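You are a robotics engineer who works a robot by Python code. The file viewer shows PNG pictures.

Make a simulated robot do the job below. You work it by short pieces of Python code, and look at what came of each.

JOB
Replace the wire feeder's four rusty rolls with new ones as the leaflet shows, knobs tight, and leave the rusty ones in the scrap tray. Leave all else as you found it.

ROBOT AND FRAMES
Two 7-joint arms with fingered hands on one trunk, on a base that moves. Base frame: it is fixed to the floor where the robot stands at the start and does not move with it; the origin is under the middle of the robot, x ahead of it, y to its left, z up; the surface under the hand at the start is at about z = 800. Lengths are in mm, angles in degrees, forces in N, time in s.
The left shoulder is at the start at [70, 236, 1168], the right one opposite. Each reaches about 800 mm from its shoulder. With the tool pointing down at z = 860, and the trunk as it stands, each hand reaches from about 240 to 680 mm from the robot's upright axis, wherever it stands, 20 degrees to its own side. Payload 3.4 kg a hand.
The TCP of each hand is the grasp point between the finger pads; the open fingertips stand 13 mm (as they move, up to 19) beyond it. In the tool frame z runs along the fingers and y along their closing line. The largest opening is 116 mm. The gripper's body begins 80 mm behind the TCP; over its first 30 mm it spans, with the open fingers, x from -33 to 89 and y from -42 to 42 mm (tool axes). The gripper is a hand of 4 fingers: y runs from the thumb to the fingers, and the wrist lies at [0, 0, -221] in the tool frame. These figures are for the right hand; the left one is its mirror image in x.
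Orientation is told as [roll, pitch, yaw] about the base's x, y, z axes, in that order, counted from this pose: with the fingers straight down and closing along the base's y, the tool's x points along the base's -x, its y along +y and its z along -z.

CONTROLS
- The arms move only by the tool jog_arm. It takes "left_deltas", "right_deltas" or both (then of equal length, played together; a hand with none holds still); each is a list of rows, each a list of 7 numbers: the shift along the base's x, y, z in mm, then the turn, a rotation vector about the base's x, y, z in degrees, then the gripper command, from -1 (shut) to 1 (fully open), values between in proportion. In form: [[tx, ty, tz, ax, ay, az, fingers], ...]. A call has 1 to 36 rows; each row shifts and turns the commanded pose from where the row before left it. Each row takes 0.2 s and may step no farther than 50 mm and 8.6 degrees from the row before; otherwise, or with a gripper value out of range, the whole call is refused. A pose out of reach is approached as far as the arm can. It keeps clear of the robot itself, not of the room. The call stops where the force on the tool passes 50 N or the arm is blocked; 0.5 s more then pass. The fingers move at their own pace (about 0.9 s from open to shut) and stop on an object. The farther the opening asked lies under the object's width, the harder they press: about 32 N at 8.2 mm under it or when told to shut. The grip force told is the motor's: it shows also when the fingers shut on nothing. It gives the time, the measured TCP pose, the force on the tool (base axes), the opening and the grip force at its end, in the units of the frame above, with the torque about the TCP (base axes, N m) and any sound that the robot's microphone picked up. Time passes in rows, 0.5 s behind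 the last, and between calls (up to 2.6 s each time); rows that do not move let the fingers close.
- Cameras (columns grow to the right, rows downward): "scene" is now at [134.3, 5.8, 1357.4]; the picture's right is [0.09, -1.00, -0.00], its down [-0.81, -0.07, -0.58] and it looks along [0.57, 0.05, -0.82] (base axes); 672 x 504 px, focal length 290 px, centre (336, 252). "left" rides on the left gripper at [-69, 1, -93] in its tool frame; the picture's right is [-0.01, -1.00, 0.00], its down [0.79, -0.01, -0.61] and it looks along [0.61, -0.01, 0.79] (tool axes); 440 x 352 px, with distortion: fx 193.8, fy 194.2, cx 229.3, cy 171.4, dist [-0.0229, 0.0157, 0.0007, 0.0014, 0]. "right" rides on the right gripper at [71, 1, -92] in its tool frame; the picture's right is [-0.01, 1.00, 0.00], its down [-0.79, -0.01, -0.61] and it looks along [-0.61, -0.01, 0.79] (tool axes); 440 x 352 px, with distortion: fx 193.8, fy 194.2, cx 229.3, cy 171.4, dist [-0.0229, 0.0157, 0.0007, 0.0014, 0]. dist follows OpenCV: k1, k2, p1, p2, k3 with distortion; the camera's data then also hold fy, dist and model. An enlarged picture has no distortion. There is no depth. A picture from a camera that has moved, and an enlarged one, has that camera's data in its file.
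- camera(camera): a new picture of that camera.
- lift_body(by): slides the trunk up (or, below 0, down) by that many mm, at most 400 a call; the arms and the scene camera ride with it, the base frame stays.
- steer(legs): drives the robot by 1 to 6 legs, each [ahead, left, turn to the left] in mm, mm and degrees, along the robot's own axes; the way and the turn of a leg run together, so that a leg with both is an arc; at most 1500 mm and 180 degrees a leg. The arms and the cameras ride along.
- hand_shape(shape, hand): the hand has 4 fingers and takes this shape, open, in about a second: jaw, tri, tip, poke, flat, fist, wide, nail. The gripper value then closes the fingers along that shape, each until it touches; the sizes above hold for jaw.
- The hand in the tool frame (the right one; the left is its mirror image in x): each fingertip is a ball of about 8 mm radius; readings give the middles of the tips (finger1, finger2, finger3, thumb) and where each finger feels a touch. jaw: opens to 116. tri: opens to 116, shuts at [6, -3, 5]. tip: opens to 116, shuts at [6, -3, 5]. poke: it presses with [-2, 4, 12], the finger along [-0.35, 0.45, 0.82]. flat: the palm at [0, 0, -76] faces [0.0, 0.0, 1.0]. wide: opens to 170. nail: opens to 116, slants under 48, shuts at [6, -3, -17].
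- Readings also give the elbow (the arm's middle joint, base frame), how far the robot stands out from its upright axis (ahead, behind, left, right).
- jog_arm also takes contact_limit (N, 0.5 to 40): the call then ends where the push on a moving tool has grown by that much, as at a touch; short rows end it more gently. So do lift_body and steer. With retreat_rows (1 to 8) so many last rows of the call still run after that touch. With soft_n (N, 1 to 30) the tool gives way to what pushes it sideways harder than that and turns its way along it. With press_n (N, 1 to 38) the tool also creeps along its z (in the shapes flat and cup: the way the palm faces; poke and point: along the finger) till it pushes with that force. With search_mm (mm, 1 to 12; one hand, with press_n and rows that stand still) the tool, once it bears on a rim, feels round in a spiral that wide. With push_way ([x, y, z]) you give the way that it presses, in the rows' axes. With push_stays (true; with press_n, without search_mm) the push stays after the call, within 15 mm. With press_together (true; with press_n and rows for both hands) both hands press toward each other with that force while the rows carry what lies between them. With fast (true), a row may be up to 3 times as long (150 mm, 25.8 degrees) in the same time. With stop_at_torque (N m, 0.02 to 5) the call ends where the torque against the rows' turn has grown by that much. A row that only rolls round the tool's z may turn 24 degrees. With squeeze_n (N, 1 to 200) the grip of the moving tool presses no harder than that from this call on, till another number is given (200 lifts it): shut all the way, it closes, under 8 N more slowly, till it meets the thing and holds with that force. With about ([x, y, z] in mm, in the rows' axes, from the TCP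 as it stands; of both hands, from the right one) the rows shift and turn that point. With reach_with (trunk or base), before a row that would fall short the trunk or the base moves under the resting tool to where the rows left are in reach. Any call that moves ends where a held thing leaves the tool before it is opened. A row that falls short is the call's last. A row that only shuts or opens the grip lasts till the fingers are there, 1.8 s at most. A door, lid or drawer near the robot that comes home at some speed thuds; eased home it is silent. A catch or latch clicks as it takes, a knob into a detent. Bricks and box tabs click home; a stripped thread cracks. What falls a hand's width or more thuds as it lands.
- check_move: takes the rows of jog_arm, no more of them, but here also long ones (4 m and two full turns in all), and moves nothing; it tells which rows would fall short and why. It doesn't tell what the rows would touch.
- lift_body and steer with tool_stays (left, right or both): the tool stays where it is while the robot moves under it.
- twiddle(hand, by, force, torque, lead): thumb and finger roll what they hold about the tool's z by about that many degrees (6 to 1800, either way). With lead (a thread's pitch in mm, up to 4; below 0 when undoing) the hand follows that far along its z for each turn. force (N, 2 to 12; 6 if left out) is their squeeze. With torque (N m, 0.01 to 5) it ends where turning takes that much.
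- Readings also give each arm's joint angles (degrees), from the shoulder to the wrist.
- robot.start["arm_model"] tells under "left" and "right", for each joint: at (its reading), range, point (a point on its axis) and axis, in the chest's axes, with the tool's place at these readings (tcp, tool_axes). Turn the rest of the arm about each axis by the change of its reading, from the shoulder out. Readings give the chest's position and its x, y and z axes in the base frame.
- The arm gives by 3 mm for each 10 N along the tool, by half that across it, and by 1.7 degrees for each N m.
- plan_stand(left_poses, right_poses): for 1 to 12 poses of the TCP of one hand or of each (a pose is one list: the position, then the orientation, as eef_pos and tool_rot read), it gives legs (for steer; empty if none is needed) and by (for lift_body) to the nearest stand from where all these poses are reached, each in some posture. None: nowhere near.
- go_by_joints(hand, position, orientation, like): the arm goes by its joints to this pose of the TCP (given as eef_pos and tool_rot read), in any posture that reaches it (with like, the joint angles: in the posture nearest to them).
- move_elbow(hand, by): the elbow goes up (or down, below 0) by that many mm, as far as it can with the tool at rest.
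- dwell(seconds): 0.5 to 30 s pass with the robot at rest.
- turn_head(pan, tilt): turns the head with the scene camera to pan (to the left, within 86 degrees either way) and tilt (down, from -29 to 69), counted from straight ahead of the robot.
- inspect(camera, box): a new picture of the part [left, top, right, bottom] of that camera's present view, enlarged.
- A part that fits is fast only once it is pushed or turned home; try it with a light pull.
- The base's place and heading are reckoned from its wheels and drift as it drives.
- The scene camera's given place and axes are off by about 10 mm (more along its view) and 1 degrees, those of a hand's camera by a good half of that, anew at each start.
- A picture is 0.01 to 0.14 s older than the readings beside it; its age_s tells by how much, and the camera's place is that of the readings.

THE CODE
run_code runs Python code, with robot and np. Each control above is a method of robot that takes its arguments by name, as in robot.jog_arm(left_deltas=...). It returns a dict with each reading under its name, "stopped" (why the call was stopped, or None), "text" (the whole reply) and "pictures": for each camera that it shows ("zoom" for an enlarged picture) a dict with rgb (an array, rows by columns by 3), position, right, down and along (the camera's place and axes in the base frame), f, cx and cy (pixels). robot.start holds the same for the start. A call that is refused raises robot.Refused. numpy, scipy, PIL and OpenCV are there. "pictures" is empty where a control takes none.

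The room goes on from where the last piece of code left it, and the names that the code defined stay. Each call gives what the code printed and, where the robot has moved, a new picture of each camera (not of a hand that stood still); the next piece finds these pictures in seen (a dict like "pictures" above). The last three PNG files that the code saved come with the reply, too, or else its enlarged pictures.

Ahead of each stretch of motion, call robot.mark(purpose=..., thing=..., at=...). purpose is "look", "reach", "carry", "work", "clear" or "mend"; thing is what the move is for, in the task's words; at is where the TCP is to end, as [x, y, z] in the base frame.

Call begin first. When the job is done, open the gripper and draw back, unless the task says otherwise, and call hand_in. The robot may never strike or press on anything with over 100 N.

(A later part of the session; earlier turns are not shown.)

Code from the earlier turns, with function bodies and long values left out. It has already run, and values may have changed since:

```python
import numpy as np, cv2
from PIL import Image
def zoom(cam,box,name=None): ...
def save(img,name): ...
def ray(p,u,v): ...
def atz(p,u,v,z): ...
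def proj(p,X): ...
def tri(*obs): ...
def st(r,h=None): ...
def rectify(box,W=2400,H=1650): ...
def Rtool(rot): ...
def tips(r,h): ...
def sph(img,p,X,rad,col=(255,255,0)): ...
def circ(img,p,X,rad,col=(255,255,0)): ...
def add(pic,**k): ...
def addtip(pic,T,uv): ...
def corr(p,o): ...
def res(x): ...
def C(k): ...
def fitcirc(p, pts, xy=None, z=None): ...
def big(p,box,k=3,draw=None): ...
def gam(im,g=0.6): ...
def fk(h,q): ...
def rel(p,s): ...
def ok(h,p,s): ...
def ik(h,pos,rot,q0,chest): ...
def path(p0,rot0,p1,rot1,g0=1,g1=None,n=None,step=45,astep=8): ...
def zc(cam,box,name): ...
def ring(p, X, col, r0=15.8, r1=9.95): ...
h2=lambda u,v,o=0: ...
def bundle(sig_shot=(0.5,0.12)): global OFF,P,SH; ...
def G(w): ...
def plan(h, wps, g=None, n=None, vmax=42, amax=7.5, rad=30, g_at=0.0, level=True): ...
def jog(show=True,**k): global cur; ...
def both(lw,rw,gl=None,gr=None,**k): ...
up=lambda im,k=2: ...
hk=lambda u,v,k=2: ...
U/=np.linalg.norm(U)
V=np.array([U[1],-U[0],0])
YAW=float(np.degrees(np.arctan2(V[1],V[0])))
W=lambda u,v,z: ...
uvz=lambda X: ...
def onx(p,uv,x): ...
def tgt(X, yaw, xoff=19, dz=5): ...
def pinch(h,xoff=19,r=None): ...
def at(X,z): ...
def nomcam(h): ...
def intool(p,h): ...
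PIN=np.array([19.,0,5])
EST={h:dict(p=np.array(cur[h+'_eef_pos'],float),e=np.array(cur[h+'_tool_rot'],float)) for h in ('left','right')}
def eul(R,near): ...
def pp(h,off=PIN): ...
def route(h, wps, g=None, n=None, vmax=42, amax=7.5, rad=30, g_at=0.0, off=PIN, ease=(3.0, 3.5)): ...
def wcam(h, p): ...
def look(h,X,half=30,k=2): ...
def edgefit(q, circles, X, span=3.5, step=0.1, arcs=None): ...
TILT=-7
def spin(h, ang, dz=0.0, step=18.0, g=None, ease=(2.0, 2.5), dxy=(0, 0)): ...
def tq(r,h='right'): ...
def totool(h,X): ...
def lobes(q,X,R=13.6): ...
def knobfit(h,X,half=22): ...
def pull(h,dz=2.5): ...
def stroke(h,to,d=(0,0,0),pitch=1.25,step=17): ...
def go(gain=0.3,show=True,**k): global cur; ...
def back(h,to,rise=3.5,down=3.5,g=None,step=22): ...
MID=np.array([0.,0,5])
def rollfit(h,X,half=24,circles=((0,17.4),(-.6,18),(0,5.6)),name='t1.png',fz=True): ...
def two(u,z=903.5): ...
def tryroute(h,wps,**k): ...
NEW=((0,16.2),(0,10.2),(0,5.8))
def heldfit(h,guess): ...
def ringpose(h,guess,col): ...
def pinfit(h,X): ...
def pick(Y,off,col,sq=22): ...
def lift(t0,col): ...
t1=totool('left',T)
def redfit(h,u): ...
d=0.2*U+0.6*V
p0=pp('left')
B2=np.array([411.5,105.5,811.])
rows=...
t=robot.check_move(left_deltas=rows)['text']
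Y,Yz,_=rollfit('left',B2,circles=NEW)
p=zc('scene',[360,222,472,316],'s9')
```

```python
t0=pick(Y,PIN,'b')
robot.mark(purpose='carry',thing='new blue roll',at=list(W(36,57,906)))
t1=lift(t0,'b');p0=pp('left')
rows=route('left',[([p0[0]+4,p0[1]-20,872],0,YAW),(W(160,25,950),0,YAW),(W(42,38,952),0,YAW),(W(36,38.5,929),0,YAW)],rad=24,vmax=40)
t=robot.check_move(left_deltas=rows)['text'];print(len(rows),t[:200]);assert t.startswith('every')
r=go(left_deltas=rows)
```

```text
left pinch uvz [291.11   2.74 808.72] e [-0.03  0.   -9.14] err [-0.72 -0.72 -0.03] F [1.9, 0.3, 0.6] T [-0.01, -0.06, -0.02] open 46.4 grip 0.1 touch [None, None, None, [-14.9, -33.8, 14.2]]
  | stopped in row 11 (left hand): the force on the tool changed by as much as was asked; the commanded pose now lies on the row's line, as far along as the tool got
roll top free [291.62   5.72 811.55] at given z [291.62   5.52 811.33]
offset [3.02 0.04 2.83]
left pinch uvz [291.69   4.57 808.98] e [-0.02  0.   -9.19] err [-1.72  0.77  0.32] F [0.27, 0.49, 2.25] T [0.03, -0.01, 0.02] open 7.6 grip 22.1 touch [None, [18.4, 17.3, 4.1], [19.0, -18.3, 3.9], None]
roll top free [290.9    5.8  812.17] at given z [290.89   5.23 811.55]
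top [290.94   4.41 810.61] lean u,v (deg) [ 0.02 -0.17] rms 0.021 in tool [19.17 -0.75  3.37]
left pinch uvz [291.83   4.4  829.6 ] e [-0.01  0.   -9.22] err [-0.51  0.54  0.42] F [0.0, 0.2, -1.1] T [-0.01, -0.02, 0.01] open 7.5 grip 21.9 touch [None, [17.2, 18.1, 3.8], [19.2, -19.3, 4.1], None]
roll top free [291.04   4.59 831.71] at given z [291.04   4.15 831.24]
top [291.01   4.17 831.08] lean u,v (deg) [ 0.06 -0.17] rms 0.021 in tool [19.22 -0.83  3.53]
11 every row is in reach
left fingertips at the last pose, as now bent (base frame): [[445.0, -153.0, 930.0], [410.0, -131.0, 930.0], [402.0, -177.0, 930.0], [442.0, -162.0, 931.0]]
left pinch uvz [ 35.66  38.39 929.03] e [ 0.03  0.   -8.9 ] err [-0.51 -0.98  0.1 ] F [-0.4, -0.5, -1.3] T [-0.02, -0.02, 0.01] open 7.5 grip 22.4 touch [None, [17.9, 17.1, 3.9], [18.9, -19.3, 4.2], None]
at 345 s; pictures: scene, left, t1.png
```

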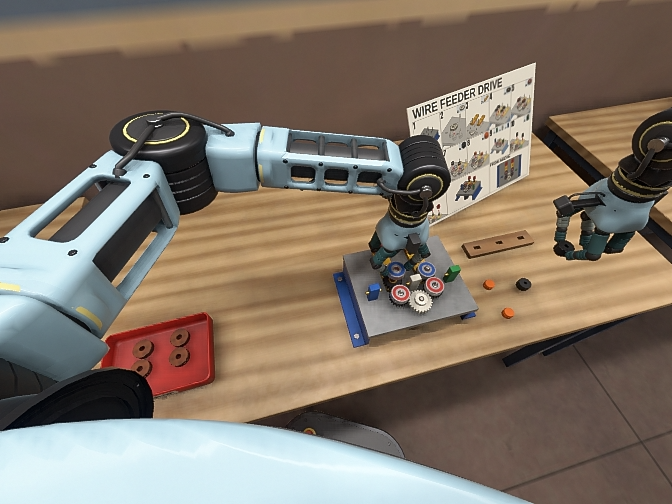

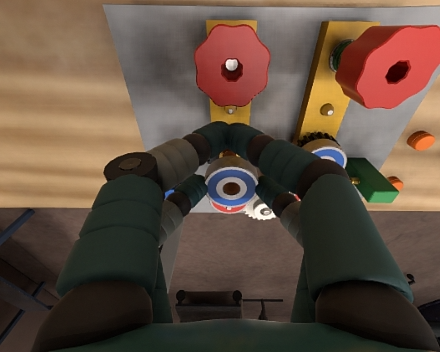

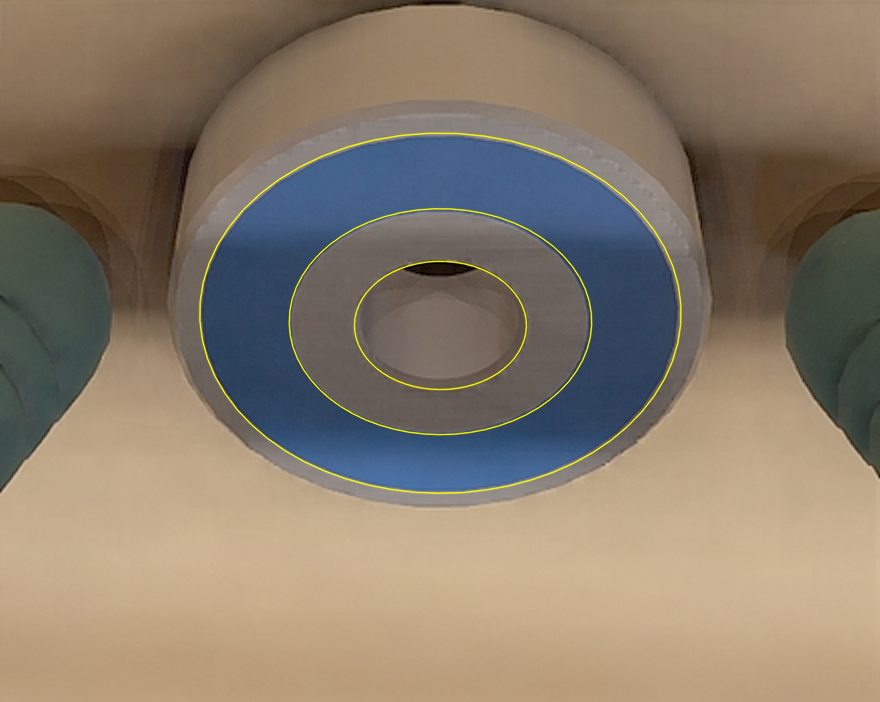

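```python
T,n=ringpose('left',t1,'b')
qa=look('left',W(36,110,931.5),14);qb=look('left',W(36,76,887.7),10)
a=gam(qa['rgb'],.6);b=gam(qb['rgb'],.6);Tb=T-12*n
circ(a,qa,at(Tb+71.2*V,931.5),4.6);circ(b,qb,at(Tb+37*V,887.7),2.0)
H=min(a.shape[0],b.shape[0]);save(np.hstack([a[:H],b[:H]]),'t1.png');print(proj(qa,at(Tb+71.2*V,931.5)),proj(qb,at(Tb+37*V,887.7)),a.shape)
```

```text
roll top free [ 34.88  38.34 930.26] at given z [ 34.88  38.56 930.5 ]
top [ 34.84  38.28 930.26] lean u,v (deg) [-0.05 -0.09] rms 0.019 in tool [19.12 -0.82  3.77]
[473.33 369.08] [497.49 380.85] (702, 880, 3)
at 348 s; pictures: t1.png
```

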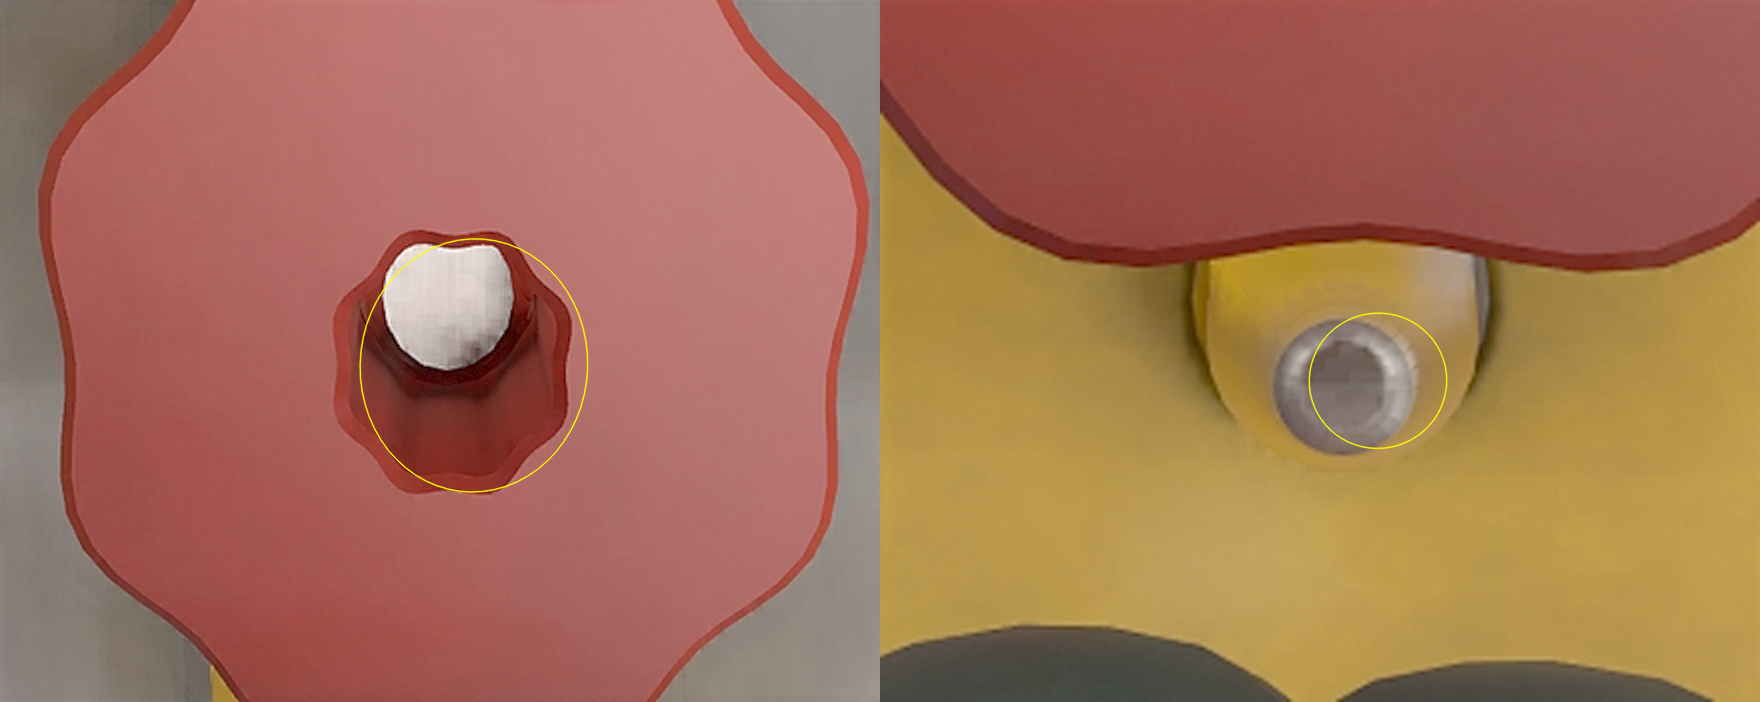

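```python
d=0.8*U-0.3*V
robot.mark(purpose='work',thing='new blue roll',at=list(W(36,57,906)))
r=go(left_deltas=[[*(d*w+[0,0,-z]),0,0,0,-1] for w,z in ((.6,2),(.4,2),(0,2),(0,2),(0,2),(0,2),(0,2),(0,2),(0,2),(0,2),(0,2),(0,2),(0,1.5),(0,1.2),(0,1),(0,1))],contact_limit=5)
T,n=ringpose('left',t1,'b')
p=zc('scene',[370,245,435,310],'t');save(up(gam(p['rgb'],.7)),'t2.png')
```

```text
left pinch uvz [ 36.43  38.44 900.56] e [ 0.05  0.   -8.84] err [ 1.11 -0.23  0.77] F [-1.5, -1.8, -0.4] T [-0.01, 0.03, 0.0] open 7.5 grip 21.8 touch [None, [18.2, 16.8, 4.1], [18.8, -19.9, 5.1], None]
roll top free [ 35.5   38.39 901.99] at given z [ 35.5   38.43 902.03]
top [ 35.54  38.19 901.8 ] lean u,v (deg) [-0.08 -0.01] rms 0.123 in tool [19.25 -0.89  3.76]
at 354 s; pictures: scene, left, t2.png
```

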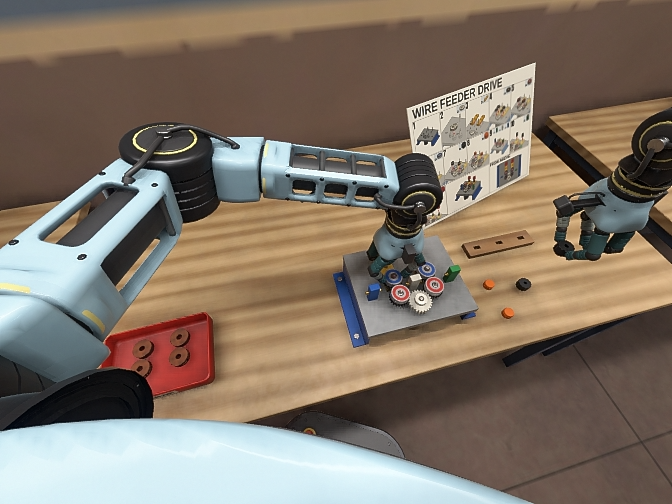

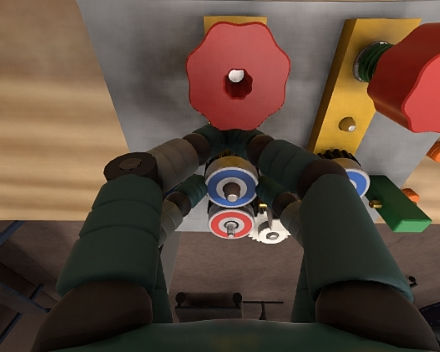

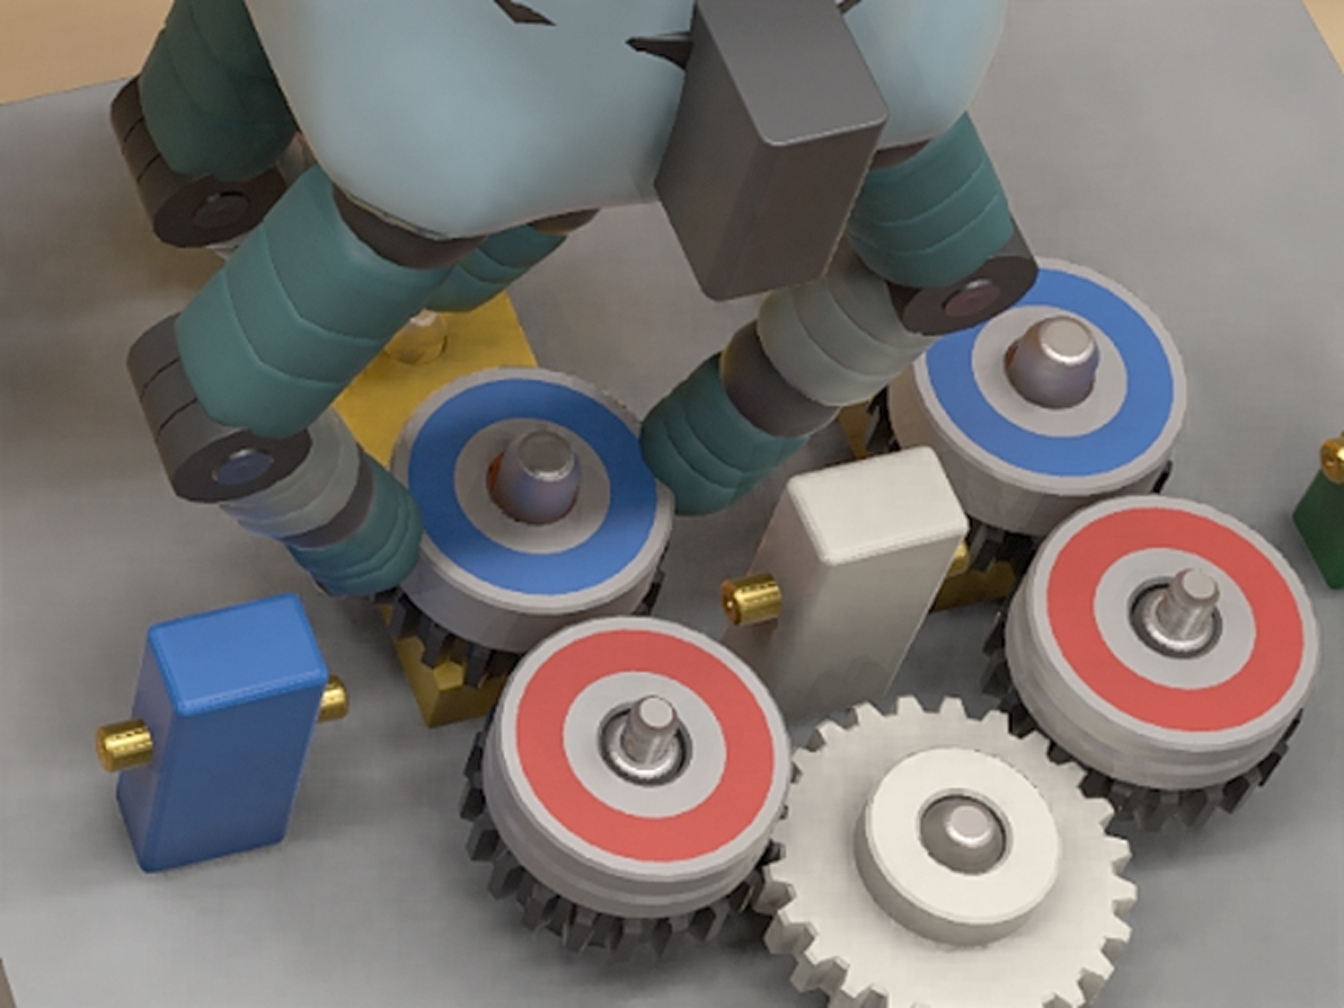

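```python
robot.mark(purpose='clear',thing='new blue roll',at=[540,20,1040])
go(left_deltas=[[0,0,0,0,0,0,G(43)]],show=False)
p0=pp('left',MID)
lw=[([p0[0],p0[1],965],0,YAW),([470,-70,1005],0,10),([540,20,1035],0,36)];rw=[(W(-150,-10,980),TILT,265),(W(-42,0,968),TILT,282),(W(-36,0,943),TILT,283)]
lr=route('left',lw,off=MID,rad=25,g=1.0,g_at=.45,ease=(4,3.5));rr=[[0,0,0,0,0,0,-1]]*4+route('right',rw,rad=25,vmax=35)
n=max(len(lr),len(rr));lr+=[[0,0,0,0,0,0,1.0]]*(n-len(lr));rr+=[[0,0,0,0,0,0,-1]]*(n-len(rr))
t=robot.check_move(left_deltas=lr,right_deltas=rr)['text'];print(n,t[:100]);assert t.startswith('every')
robot.mark(purpose='carry',thing='right black knob',at=list(W(-36,0,932)))
r=go(left_deltas=lr,right_deltas=rr);print(r['right_joint angles'])
```

```text
13 every row is in reach
left fingertips at the last pose, as now bent (base frame): [[539.0, 54.0, 103
left pinch uvz [ 213.59  130.98 1035.01] e [-0.06 -0.06 36.03] err [-0.1 -1.   0.1] F [-0.1, -0.5, 0.6] T [0.0, 0.03, -0.04] open 114.6 grip 0.0 touch None
right pinch uvz [-35.97  -0.21 943.75] e [ -0.03  -7.03 283.  ] err [-0.68  0.24  2.52] F [-0.3, 0.3, 0.4] T [0.02, -0.01, 0.0] open 16.2 grip 20.4 touch [[18.4, 11.8, 4.2], None, None, [17.9, -15.0, 3.2]]
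[105.2, 33.2, -114.3, 110.0, -90.0, 73.9, -155.0]
at 360 s; pictures: scene, right, left
```

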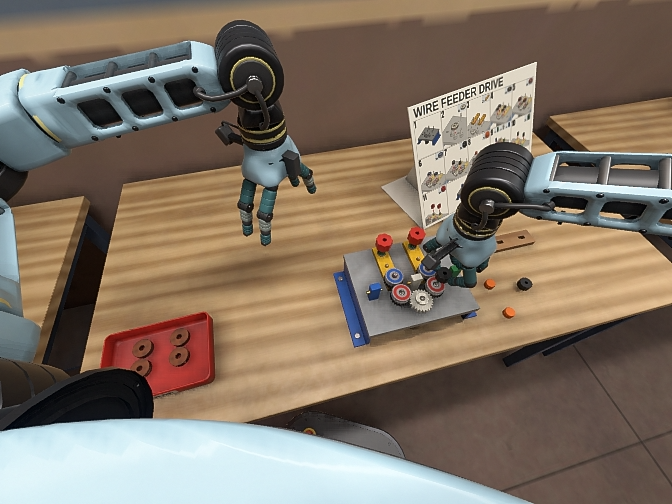

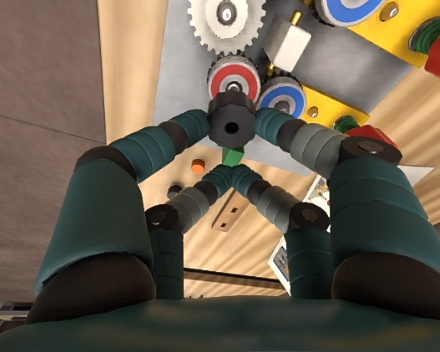

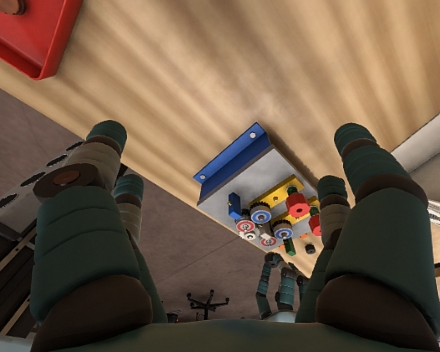

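```python
Yk,_=knobfit('right',pp('right')+[0,0,3.5]);a=np.array(Image.open('t1.png'))
Yr,Yrz,b=rollfit('right',W(-36,0,902),circles=((0,16.2),(0,10.2),(0,17.8)),name=None,half=26)
H=min(a.shape[0],b.shape[0]);save(np.hstack([a[:H],b[:H]]),'t1.png')
q=look('left',W(-36,0,918),40);save(gam(q['rgb'],.6),'t2.png')
p=zc('scene',[400,240,470,310],'t');save(up(gam(p['rgb'],.6)),'t3.png')
```

```text
knob top free [-36.88  -0.48 947.27] at given z [-36.89  -0.47 947.25] lobe 13.1 pinch [-35.97  -0.21 943.75]
roll top free [-34.49   1.13 901.59] at given z [-34.35   1.06 902.  ]
at 360 s; pictures: t1.png, t2.png, t3.png
```

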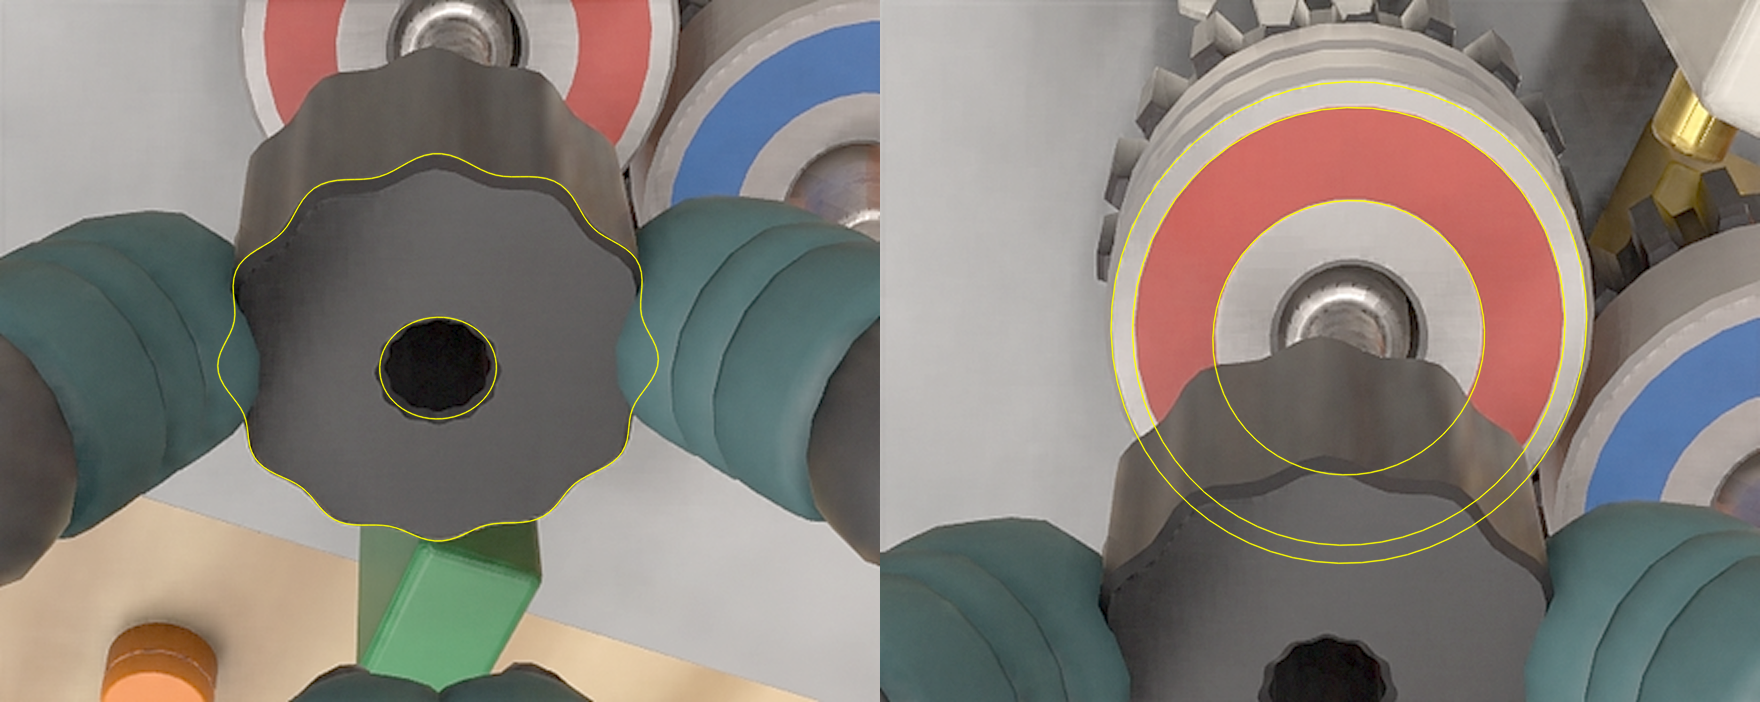

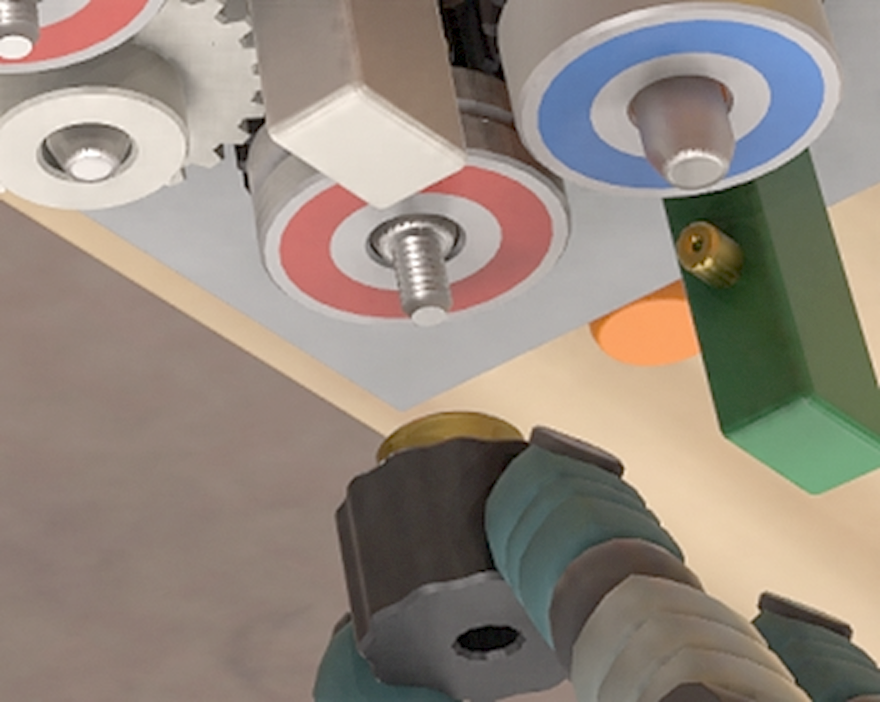

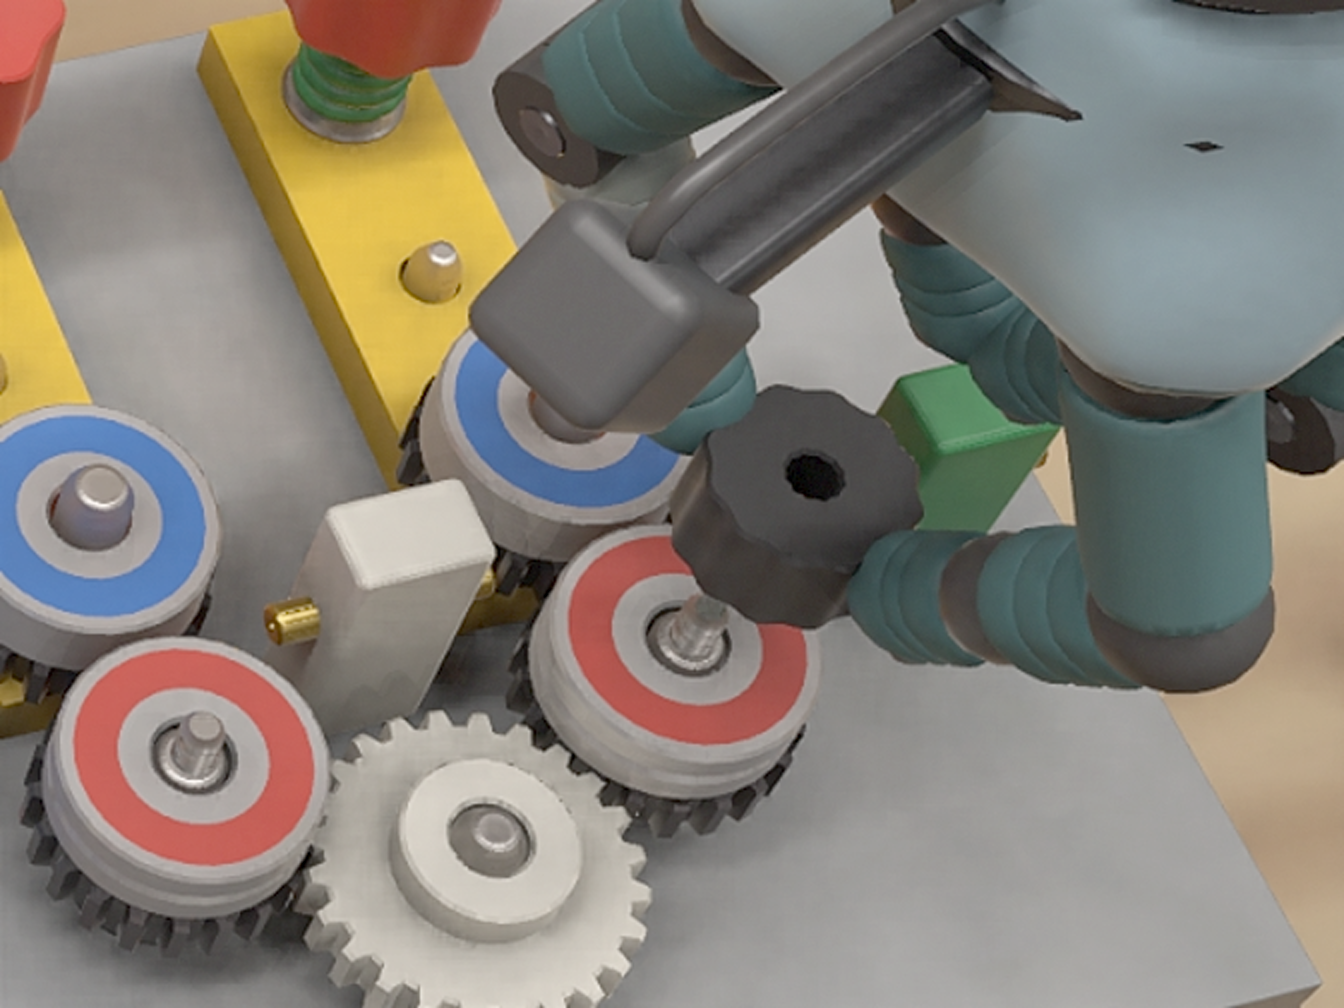

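```python
d=1.9*U+1.6*V
r=go(right_deltas=[[*(d*w+[0,0,-z]),0,0,0,-1] for w,z in ((.5,2),(.5,3),(0,2))]+[[0,0,0,0,0,0,-1]],contact_limit=2)
def knobcheck(u):
    Yk,_=knobfit('right',pp('right')+[0,0,3.5]);a=np.array(Image.open('t1.png'))
    Yr,Yrz,b=rollfit('right',W(u,0,902),circles=((0,16.2),(0,10.2),(0,17.8)),name=None,half=26)
    q=look('left',W(u,0,918),30);c=gam(q['rgb'],.6)
    H=min(a.shape[0],b.shape[0],c.shape[0]);save(np.hstack([a[:H],b[:H]]),'t1.png');save(c,'t2.png');d=Yr-Yk;print('roll-knob u,v,z',d@U,d@V,d[2]);return d
d=knobcheck(-36)
```

```text
right pinch uvz [-34.15   1.59 937.15] e [ -0.05  -7.05 283.  ] err [ 0.65 -0.36  1.37] F [-0.3, 0.5, -0.4] T [0.01, 0.01, -0.01] open 16.2 grip 19.9 touch [[18.8, 11.8, 3.9], None, None, [18.2, -15.2, 2.8]]
knob top free [-35.03   1.32 940.71] at given z [-35.06   1.33 940.65] lobe 13.0 pinch [-34.15   1.59 937.15]
roll top free [-34.19   0.34 901.9 ] at given z [-34.15   0.32 902.  ]
roll-knob u,v,z 0.836835179838451 -0.9822100674854359 -38.81449198336861
at 361 s; pictures: scene, right, t1.png, t2.png
```

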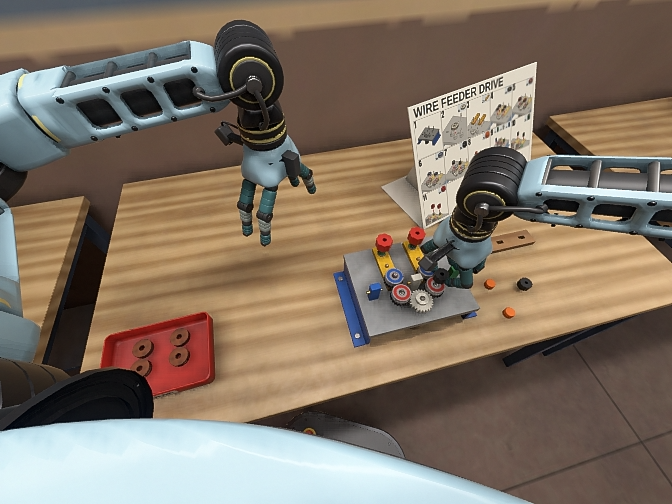

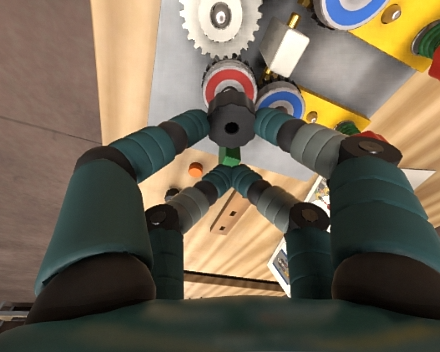

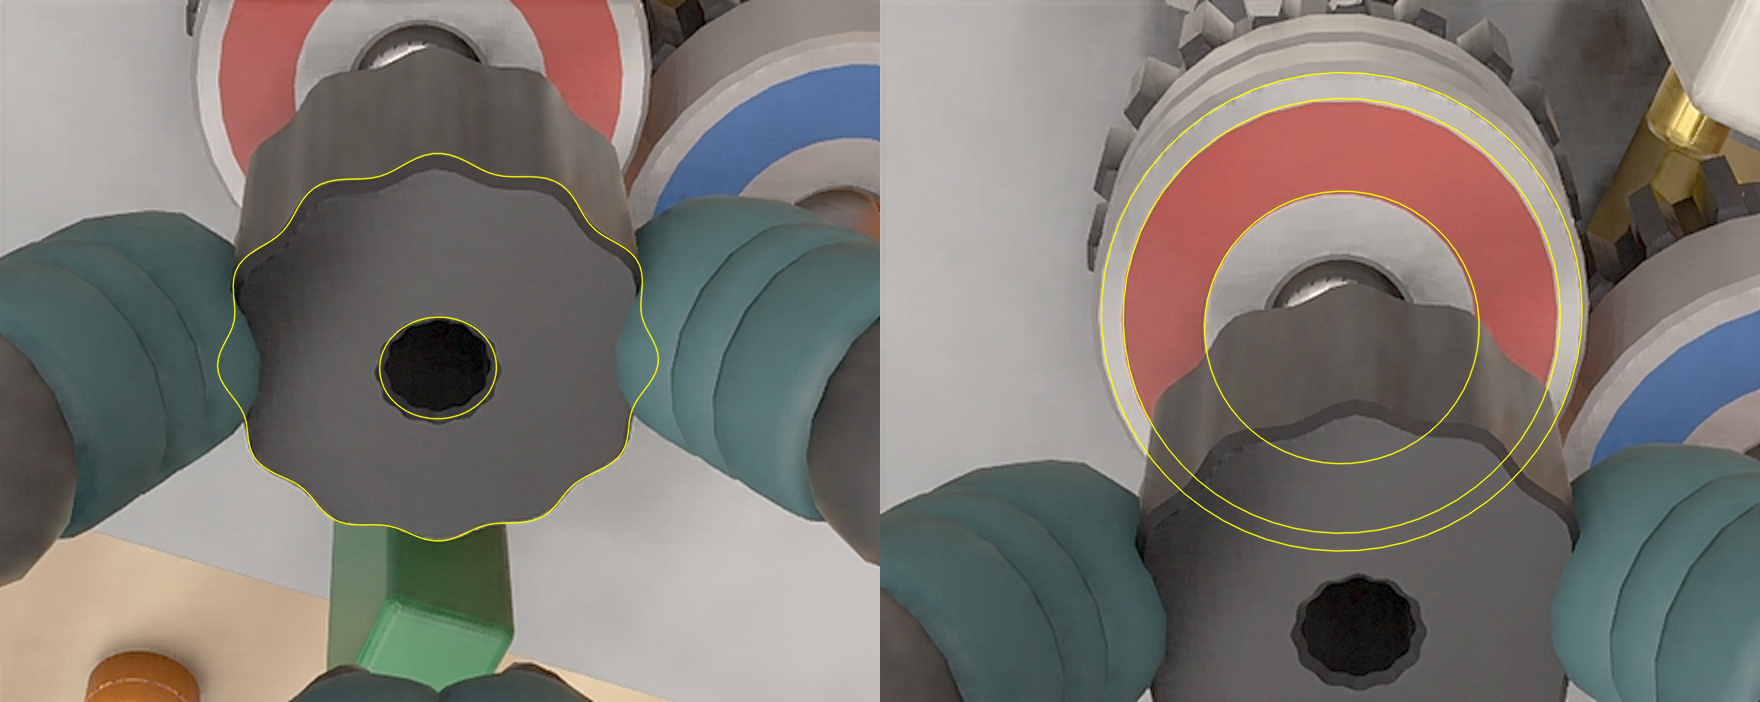

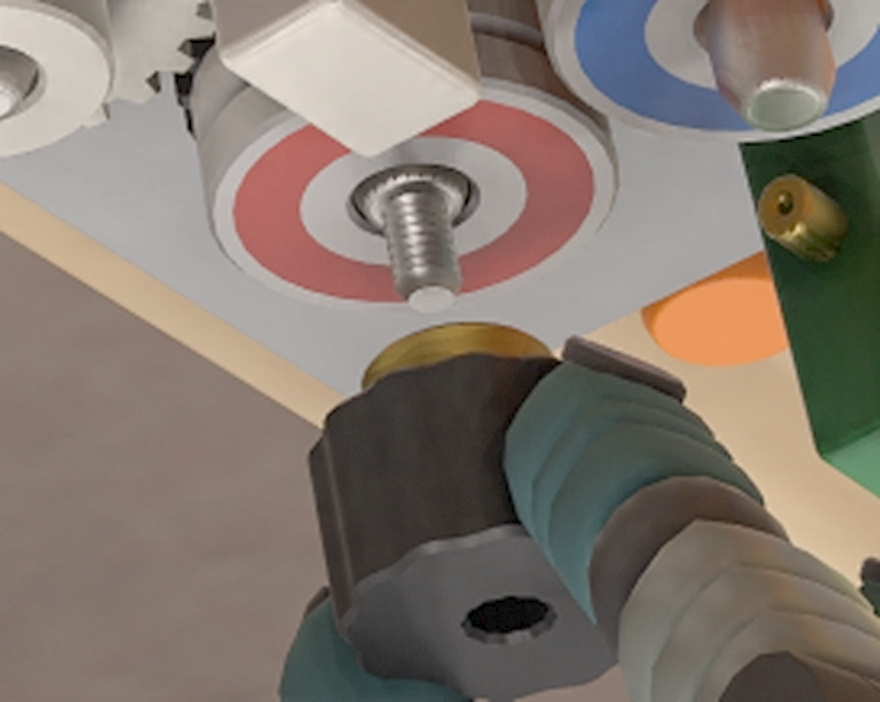

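```python
q=look('left',W(-36,0,918),30);c=gam(q['rgb'],.6)
X0=atz(q,413,200,902)
def zaxis(q,uv,X0,R=0):
    o,d=ray(q,*uv);hd=d[:2]/np.linalg.norm(d[:2]);s=((X0[:2]-o[:2])@hd-R)/np.linalg.norm(d[:2]);Pt=o+s*d;return round(Pt[2],1),round(float(np.cross(hd,Pt[:2]-X0[:2])),2)
print('tip',zaxis(q,(432,298),X0),'knob top',zaxis(q,(508,618),X0),'collar bottom',zaxis(q,(447,323),X0,9),'body bottom',zaxis(q,(450,357),X0,13.6))
for z,R in ((902,16.2),(913,2),(917,9),(925.5,13.6),(940.7,13.6)):circ(c,q,at(X0,z),R)
save(c,'t2.png')
```

```text
tip (np.float64(911.6), 0.1) knob top (np.float64(940.7), 1.52) collar bottom (np.float64(919.5), 0.99) body bottom (np.float64(925.3), 0.71)
at 361 s; pictures: t2.png
```

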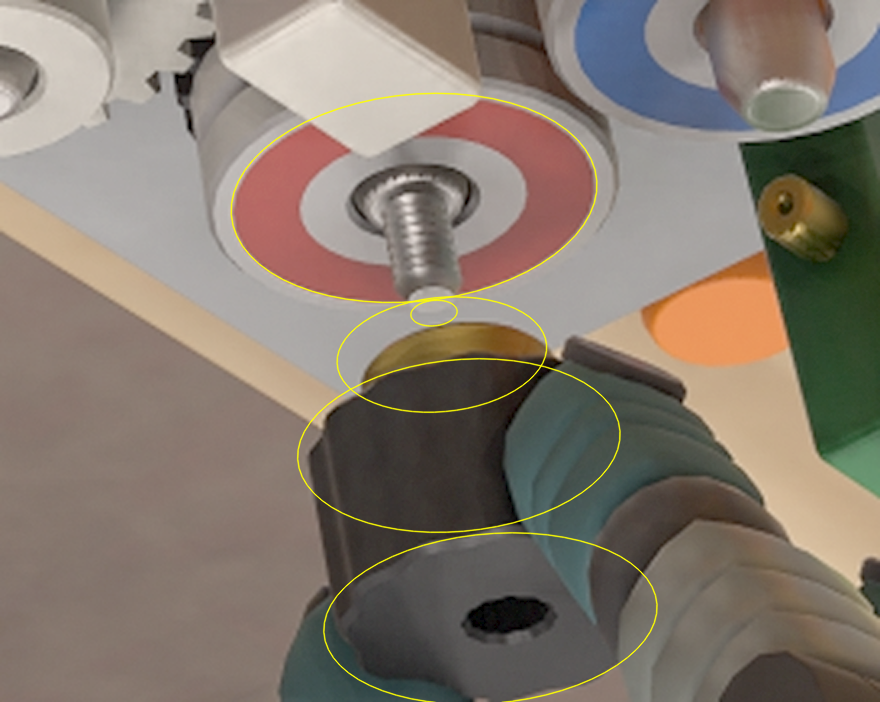

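```python
d=0.7*U-0.9*V
r=go(right_deltas=[[*(d*w+[0,0,-z]),0,0,0,-1] for w,z in ((.6,2),(.4,2),(0,1.5),(0,1.5),(0,1.2),(0,1.2),(0,1.2),(0,1.2),(0,1.2),(0,1.2))],contact_limit=3)
d=knobcheck(-36)
```

```text
right pinch uvz [-33.46   1.   927.37] e [ -0.04  -7.07 283.  ] err [ 0.99 -0.2  -0.03] F [1.6, -1.9, -0.5] T [0.0, -0.03, -0.04] open 16.1 grip 19.7 touch [[19.2, 12.5, 4.2], None, None, [17.4, -14.4, 3.0]]
  | stopped in row 9 (right hand): the force on the tool changed by as much as was asked; the commanded pose now lies on the row's line, as far along as the tool got
knob top free [-34.03   0.96 931.57] at given z [-34.43   1.14 930.87] lobe 14.2 pinch [-33.46   1.   927.37]
roll top free [-34.21   1.21 904.03] at given z [-35.1    1.61 902.  ]
roll-knob u,v,z -0.18067468016292199 0.24943594968870922 -27.531779914278786
at 363 s; pictures: scene, right, t1.png, t2.png
```

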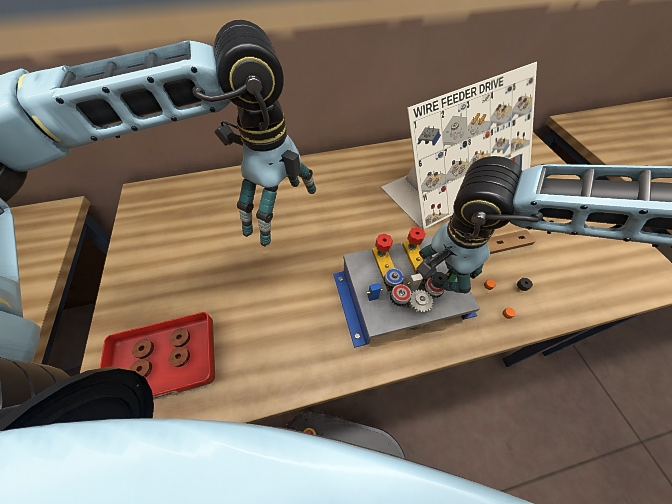

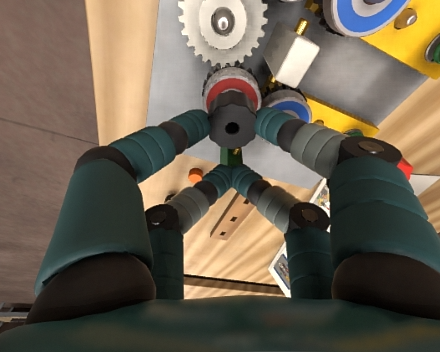

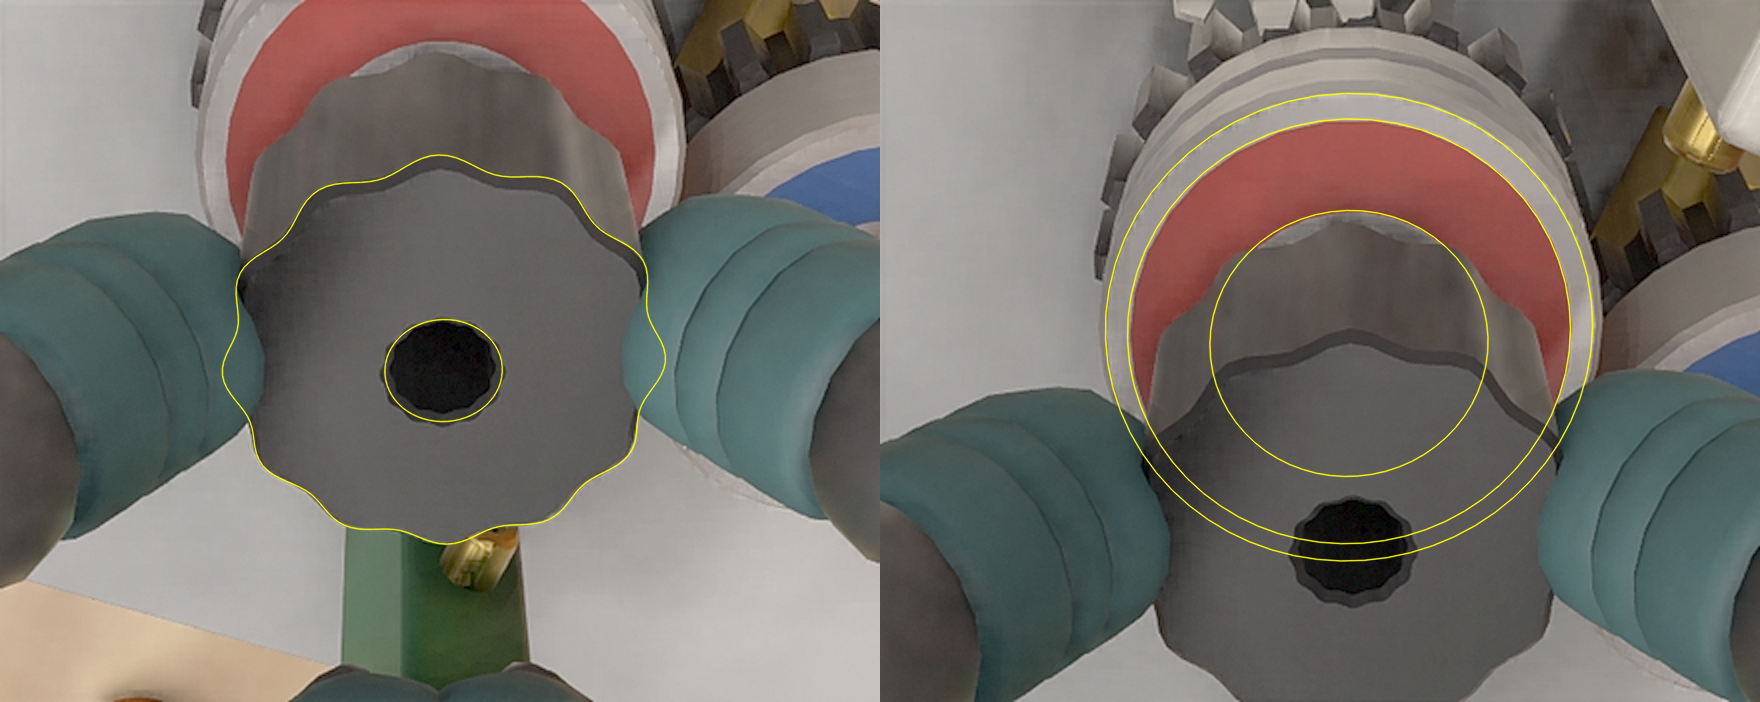

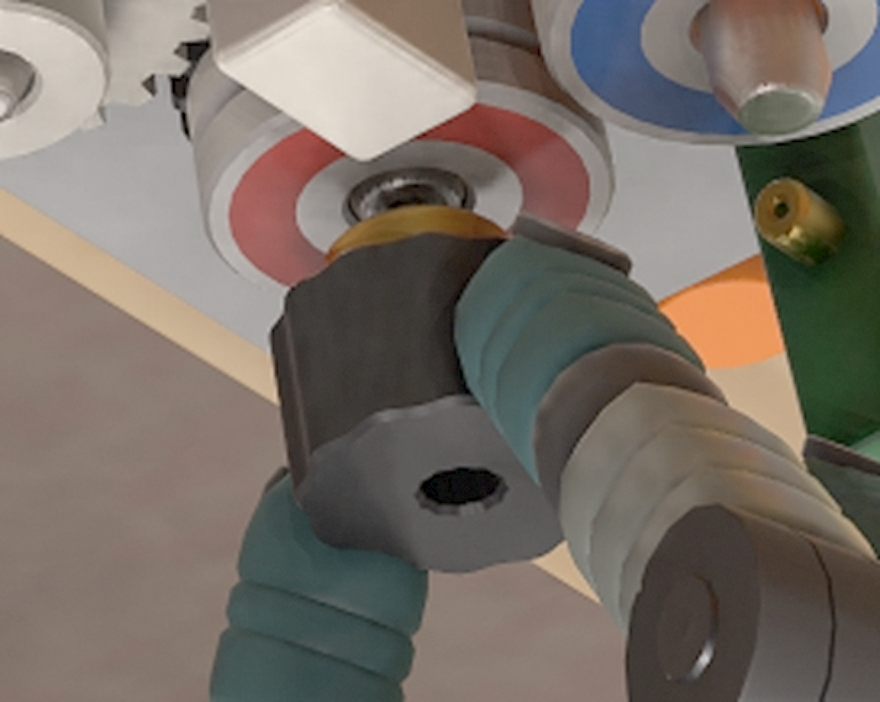

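```python
robot.mark(purpose='work',thing='right black knob',at=list(EST['right']['p']))
rows=spin('right',-290,step=8.5,ease=(1.5,1.5),dxy=(0.2,-0.5));print(len(rows))
r=go(right_deltas=rows,press_n=3,push_way=[0,0,-1],stop_at_torque=0.25);print('tq',tq(r),r['right_joint angles'])
d=knobcheck(-36)
```

```text
35
right pinch uvz [-33.92   0.82 923.38] e [ 0.01 -6.99 -7.09] err [-1.49  0.13 -4.02] F [-2.5, -2.7, 3.5] T [0.01, 0.07, 0.05] open 17.1 grip 20.5 touch [[17.3, 11.9, 4.2], None, None, [18.3, -14.6, 3.5]]
tq -0.004532990857247406 [101.0, 34.8, -113.7, 110.0, -92.2, 65.8, 135.0]
knob top free [-34.99   0.75 928.32] at given z [-34.94   1.64 926.88] lobe 24.4 pinch [-33.92   0.82 923.38]
roll top free [-34.69   1.17 902.78] at given z [-34.67   1.55 902.  ]
roll-knob u,v,z 0.3003193911708983 0.4278333051173514 -25.539538418027746
at 371 s; pictures: scene, right, t1.png, t2.png
```

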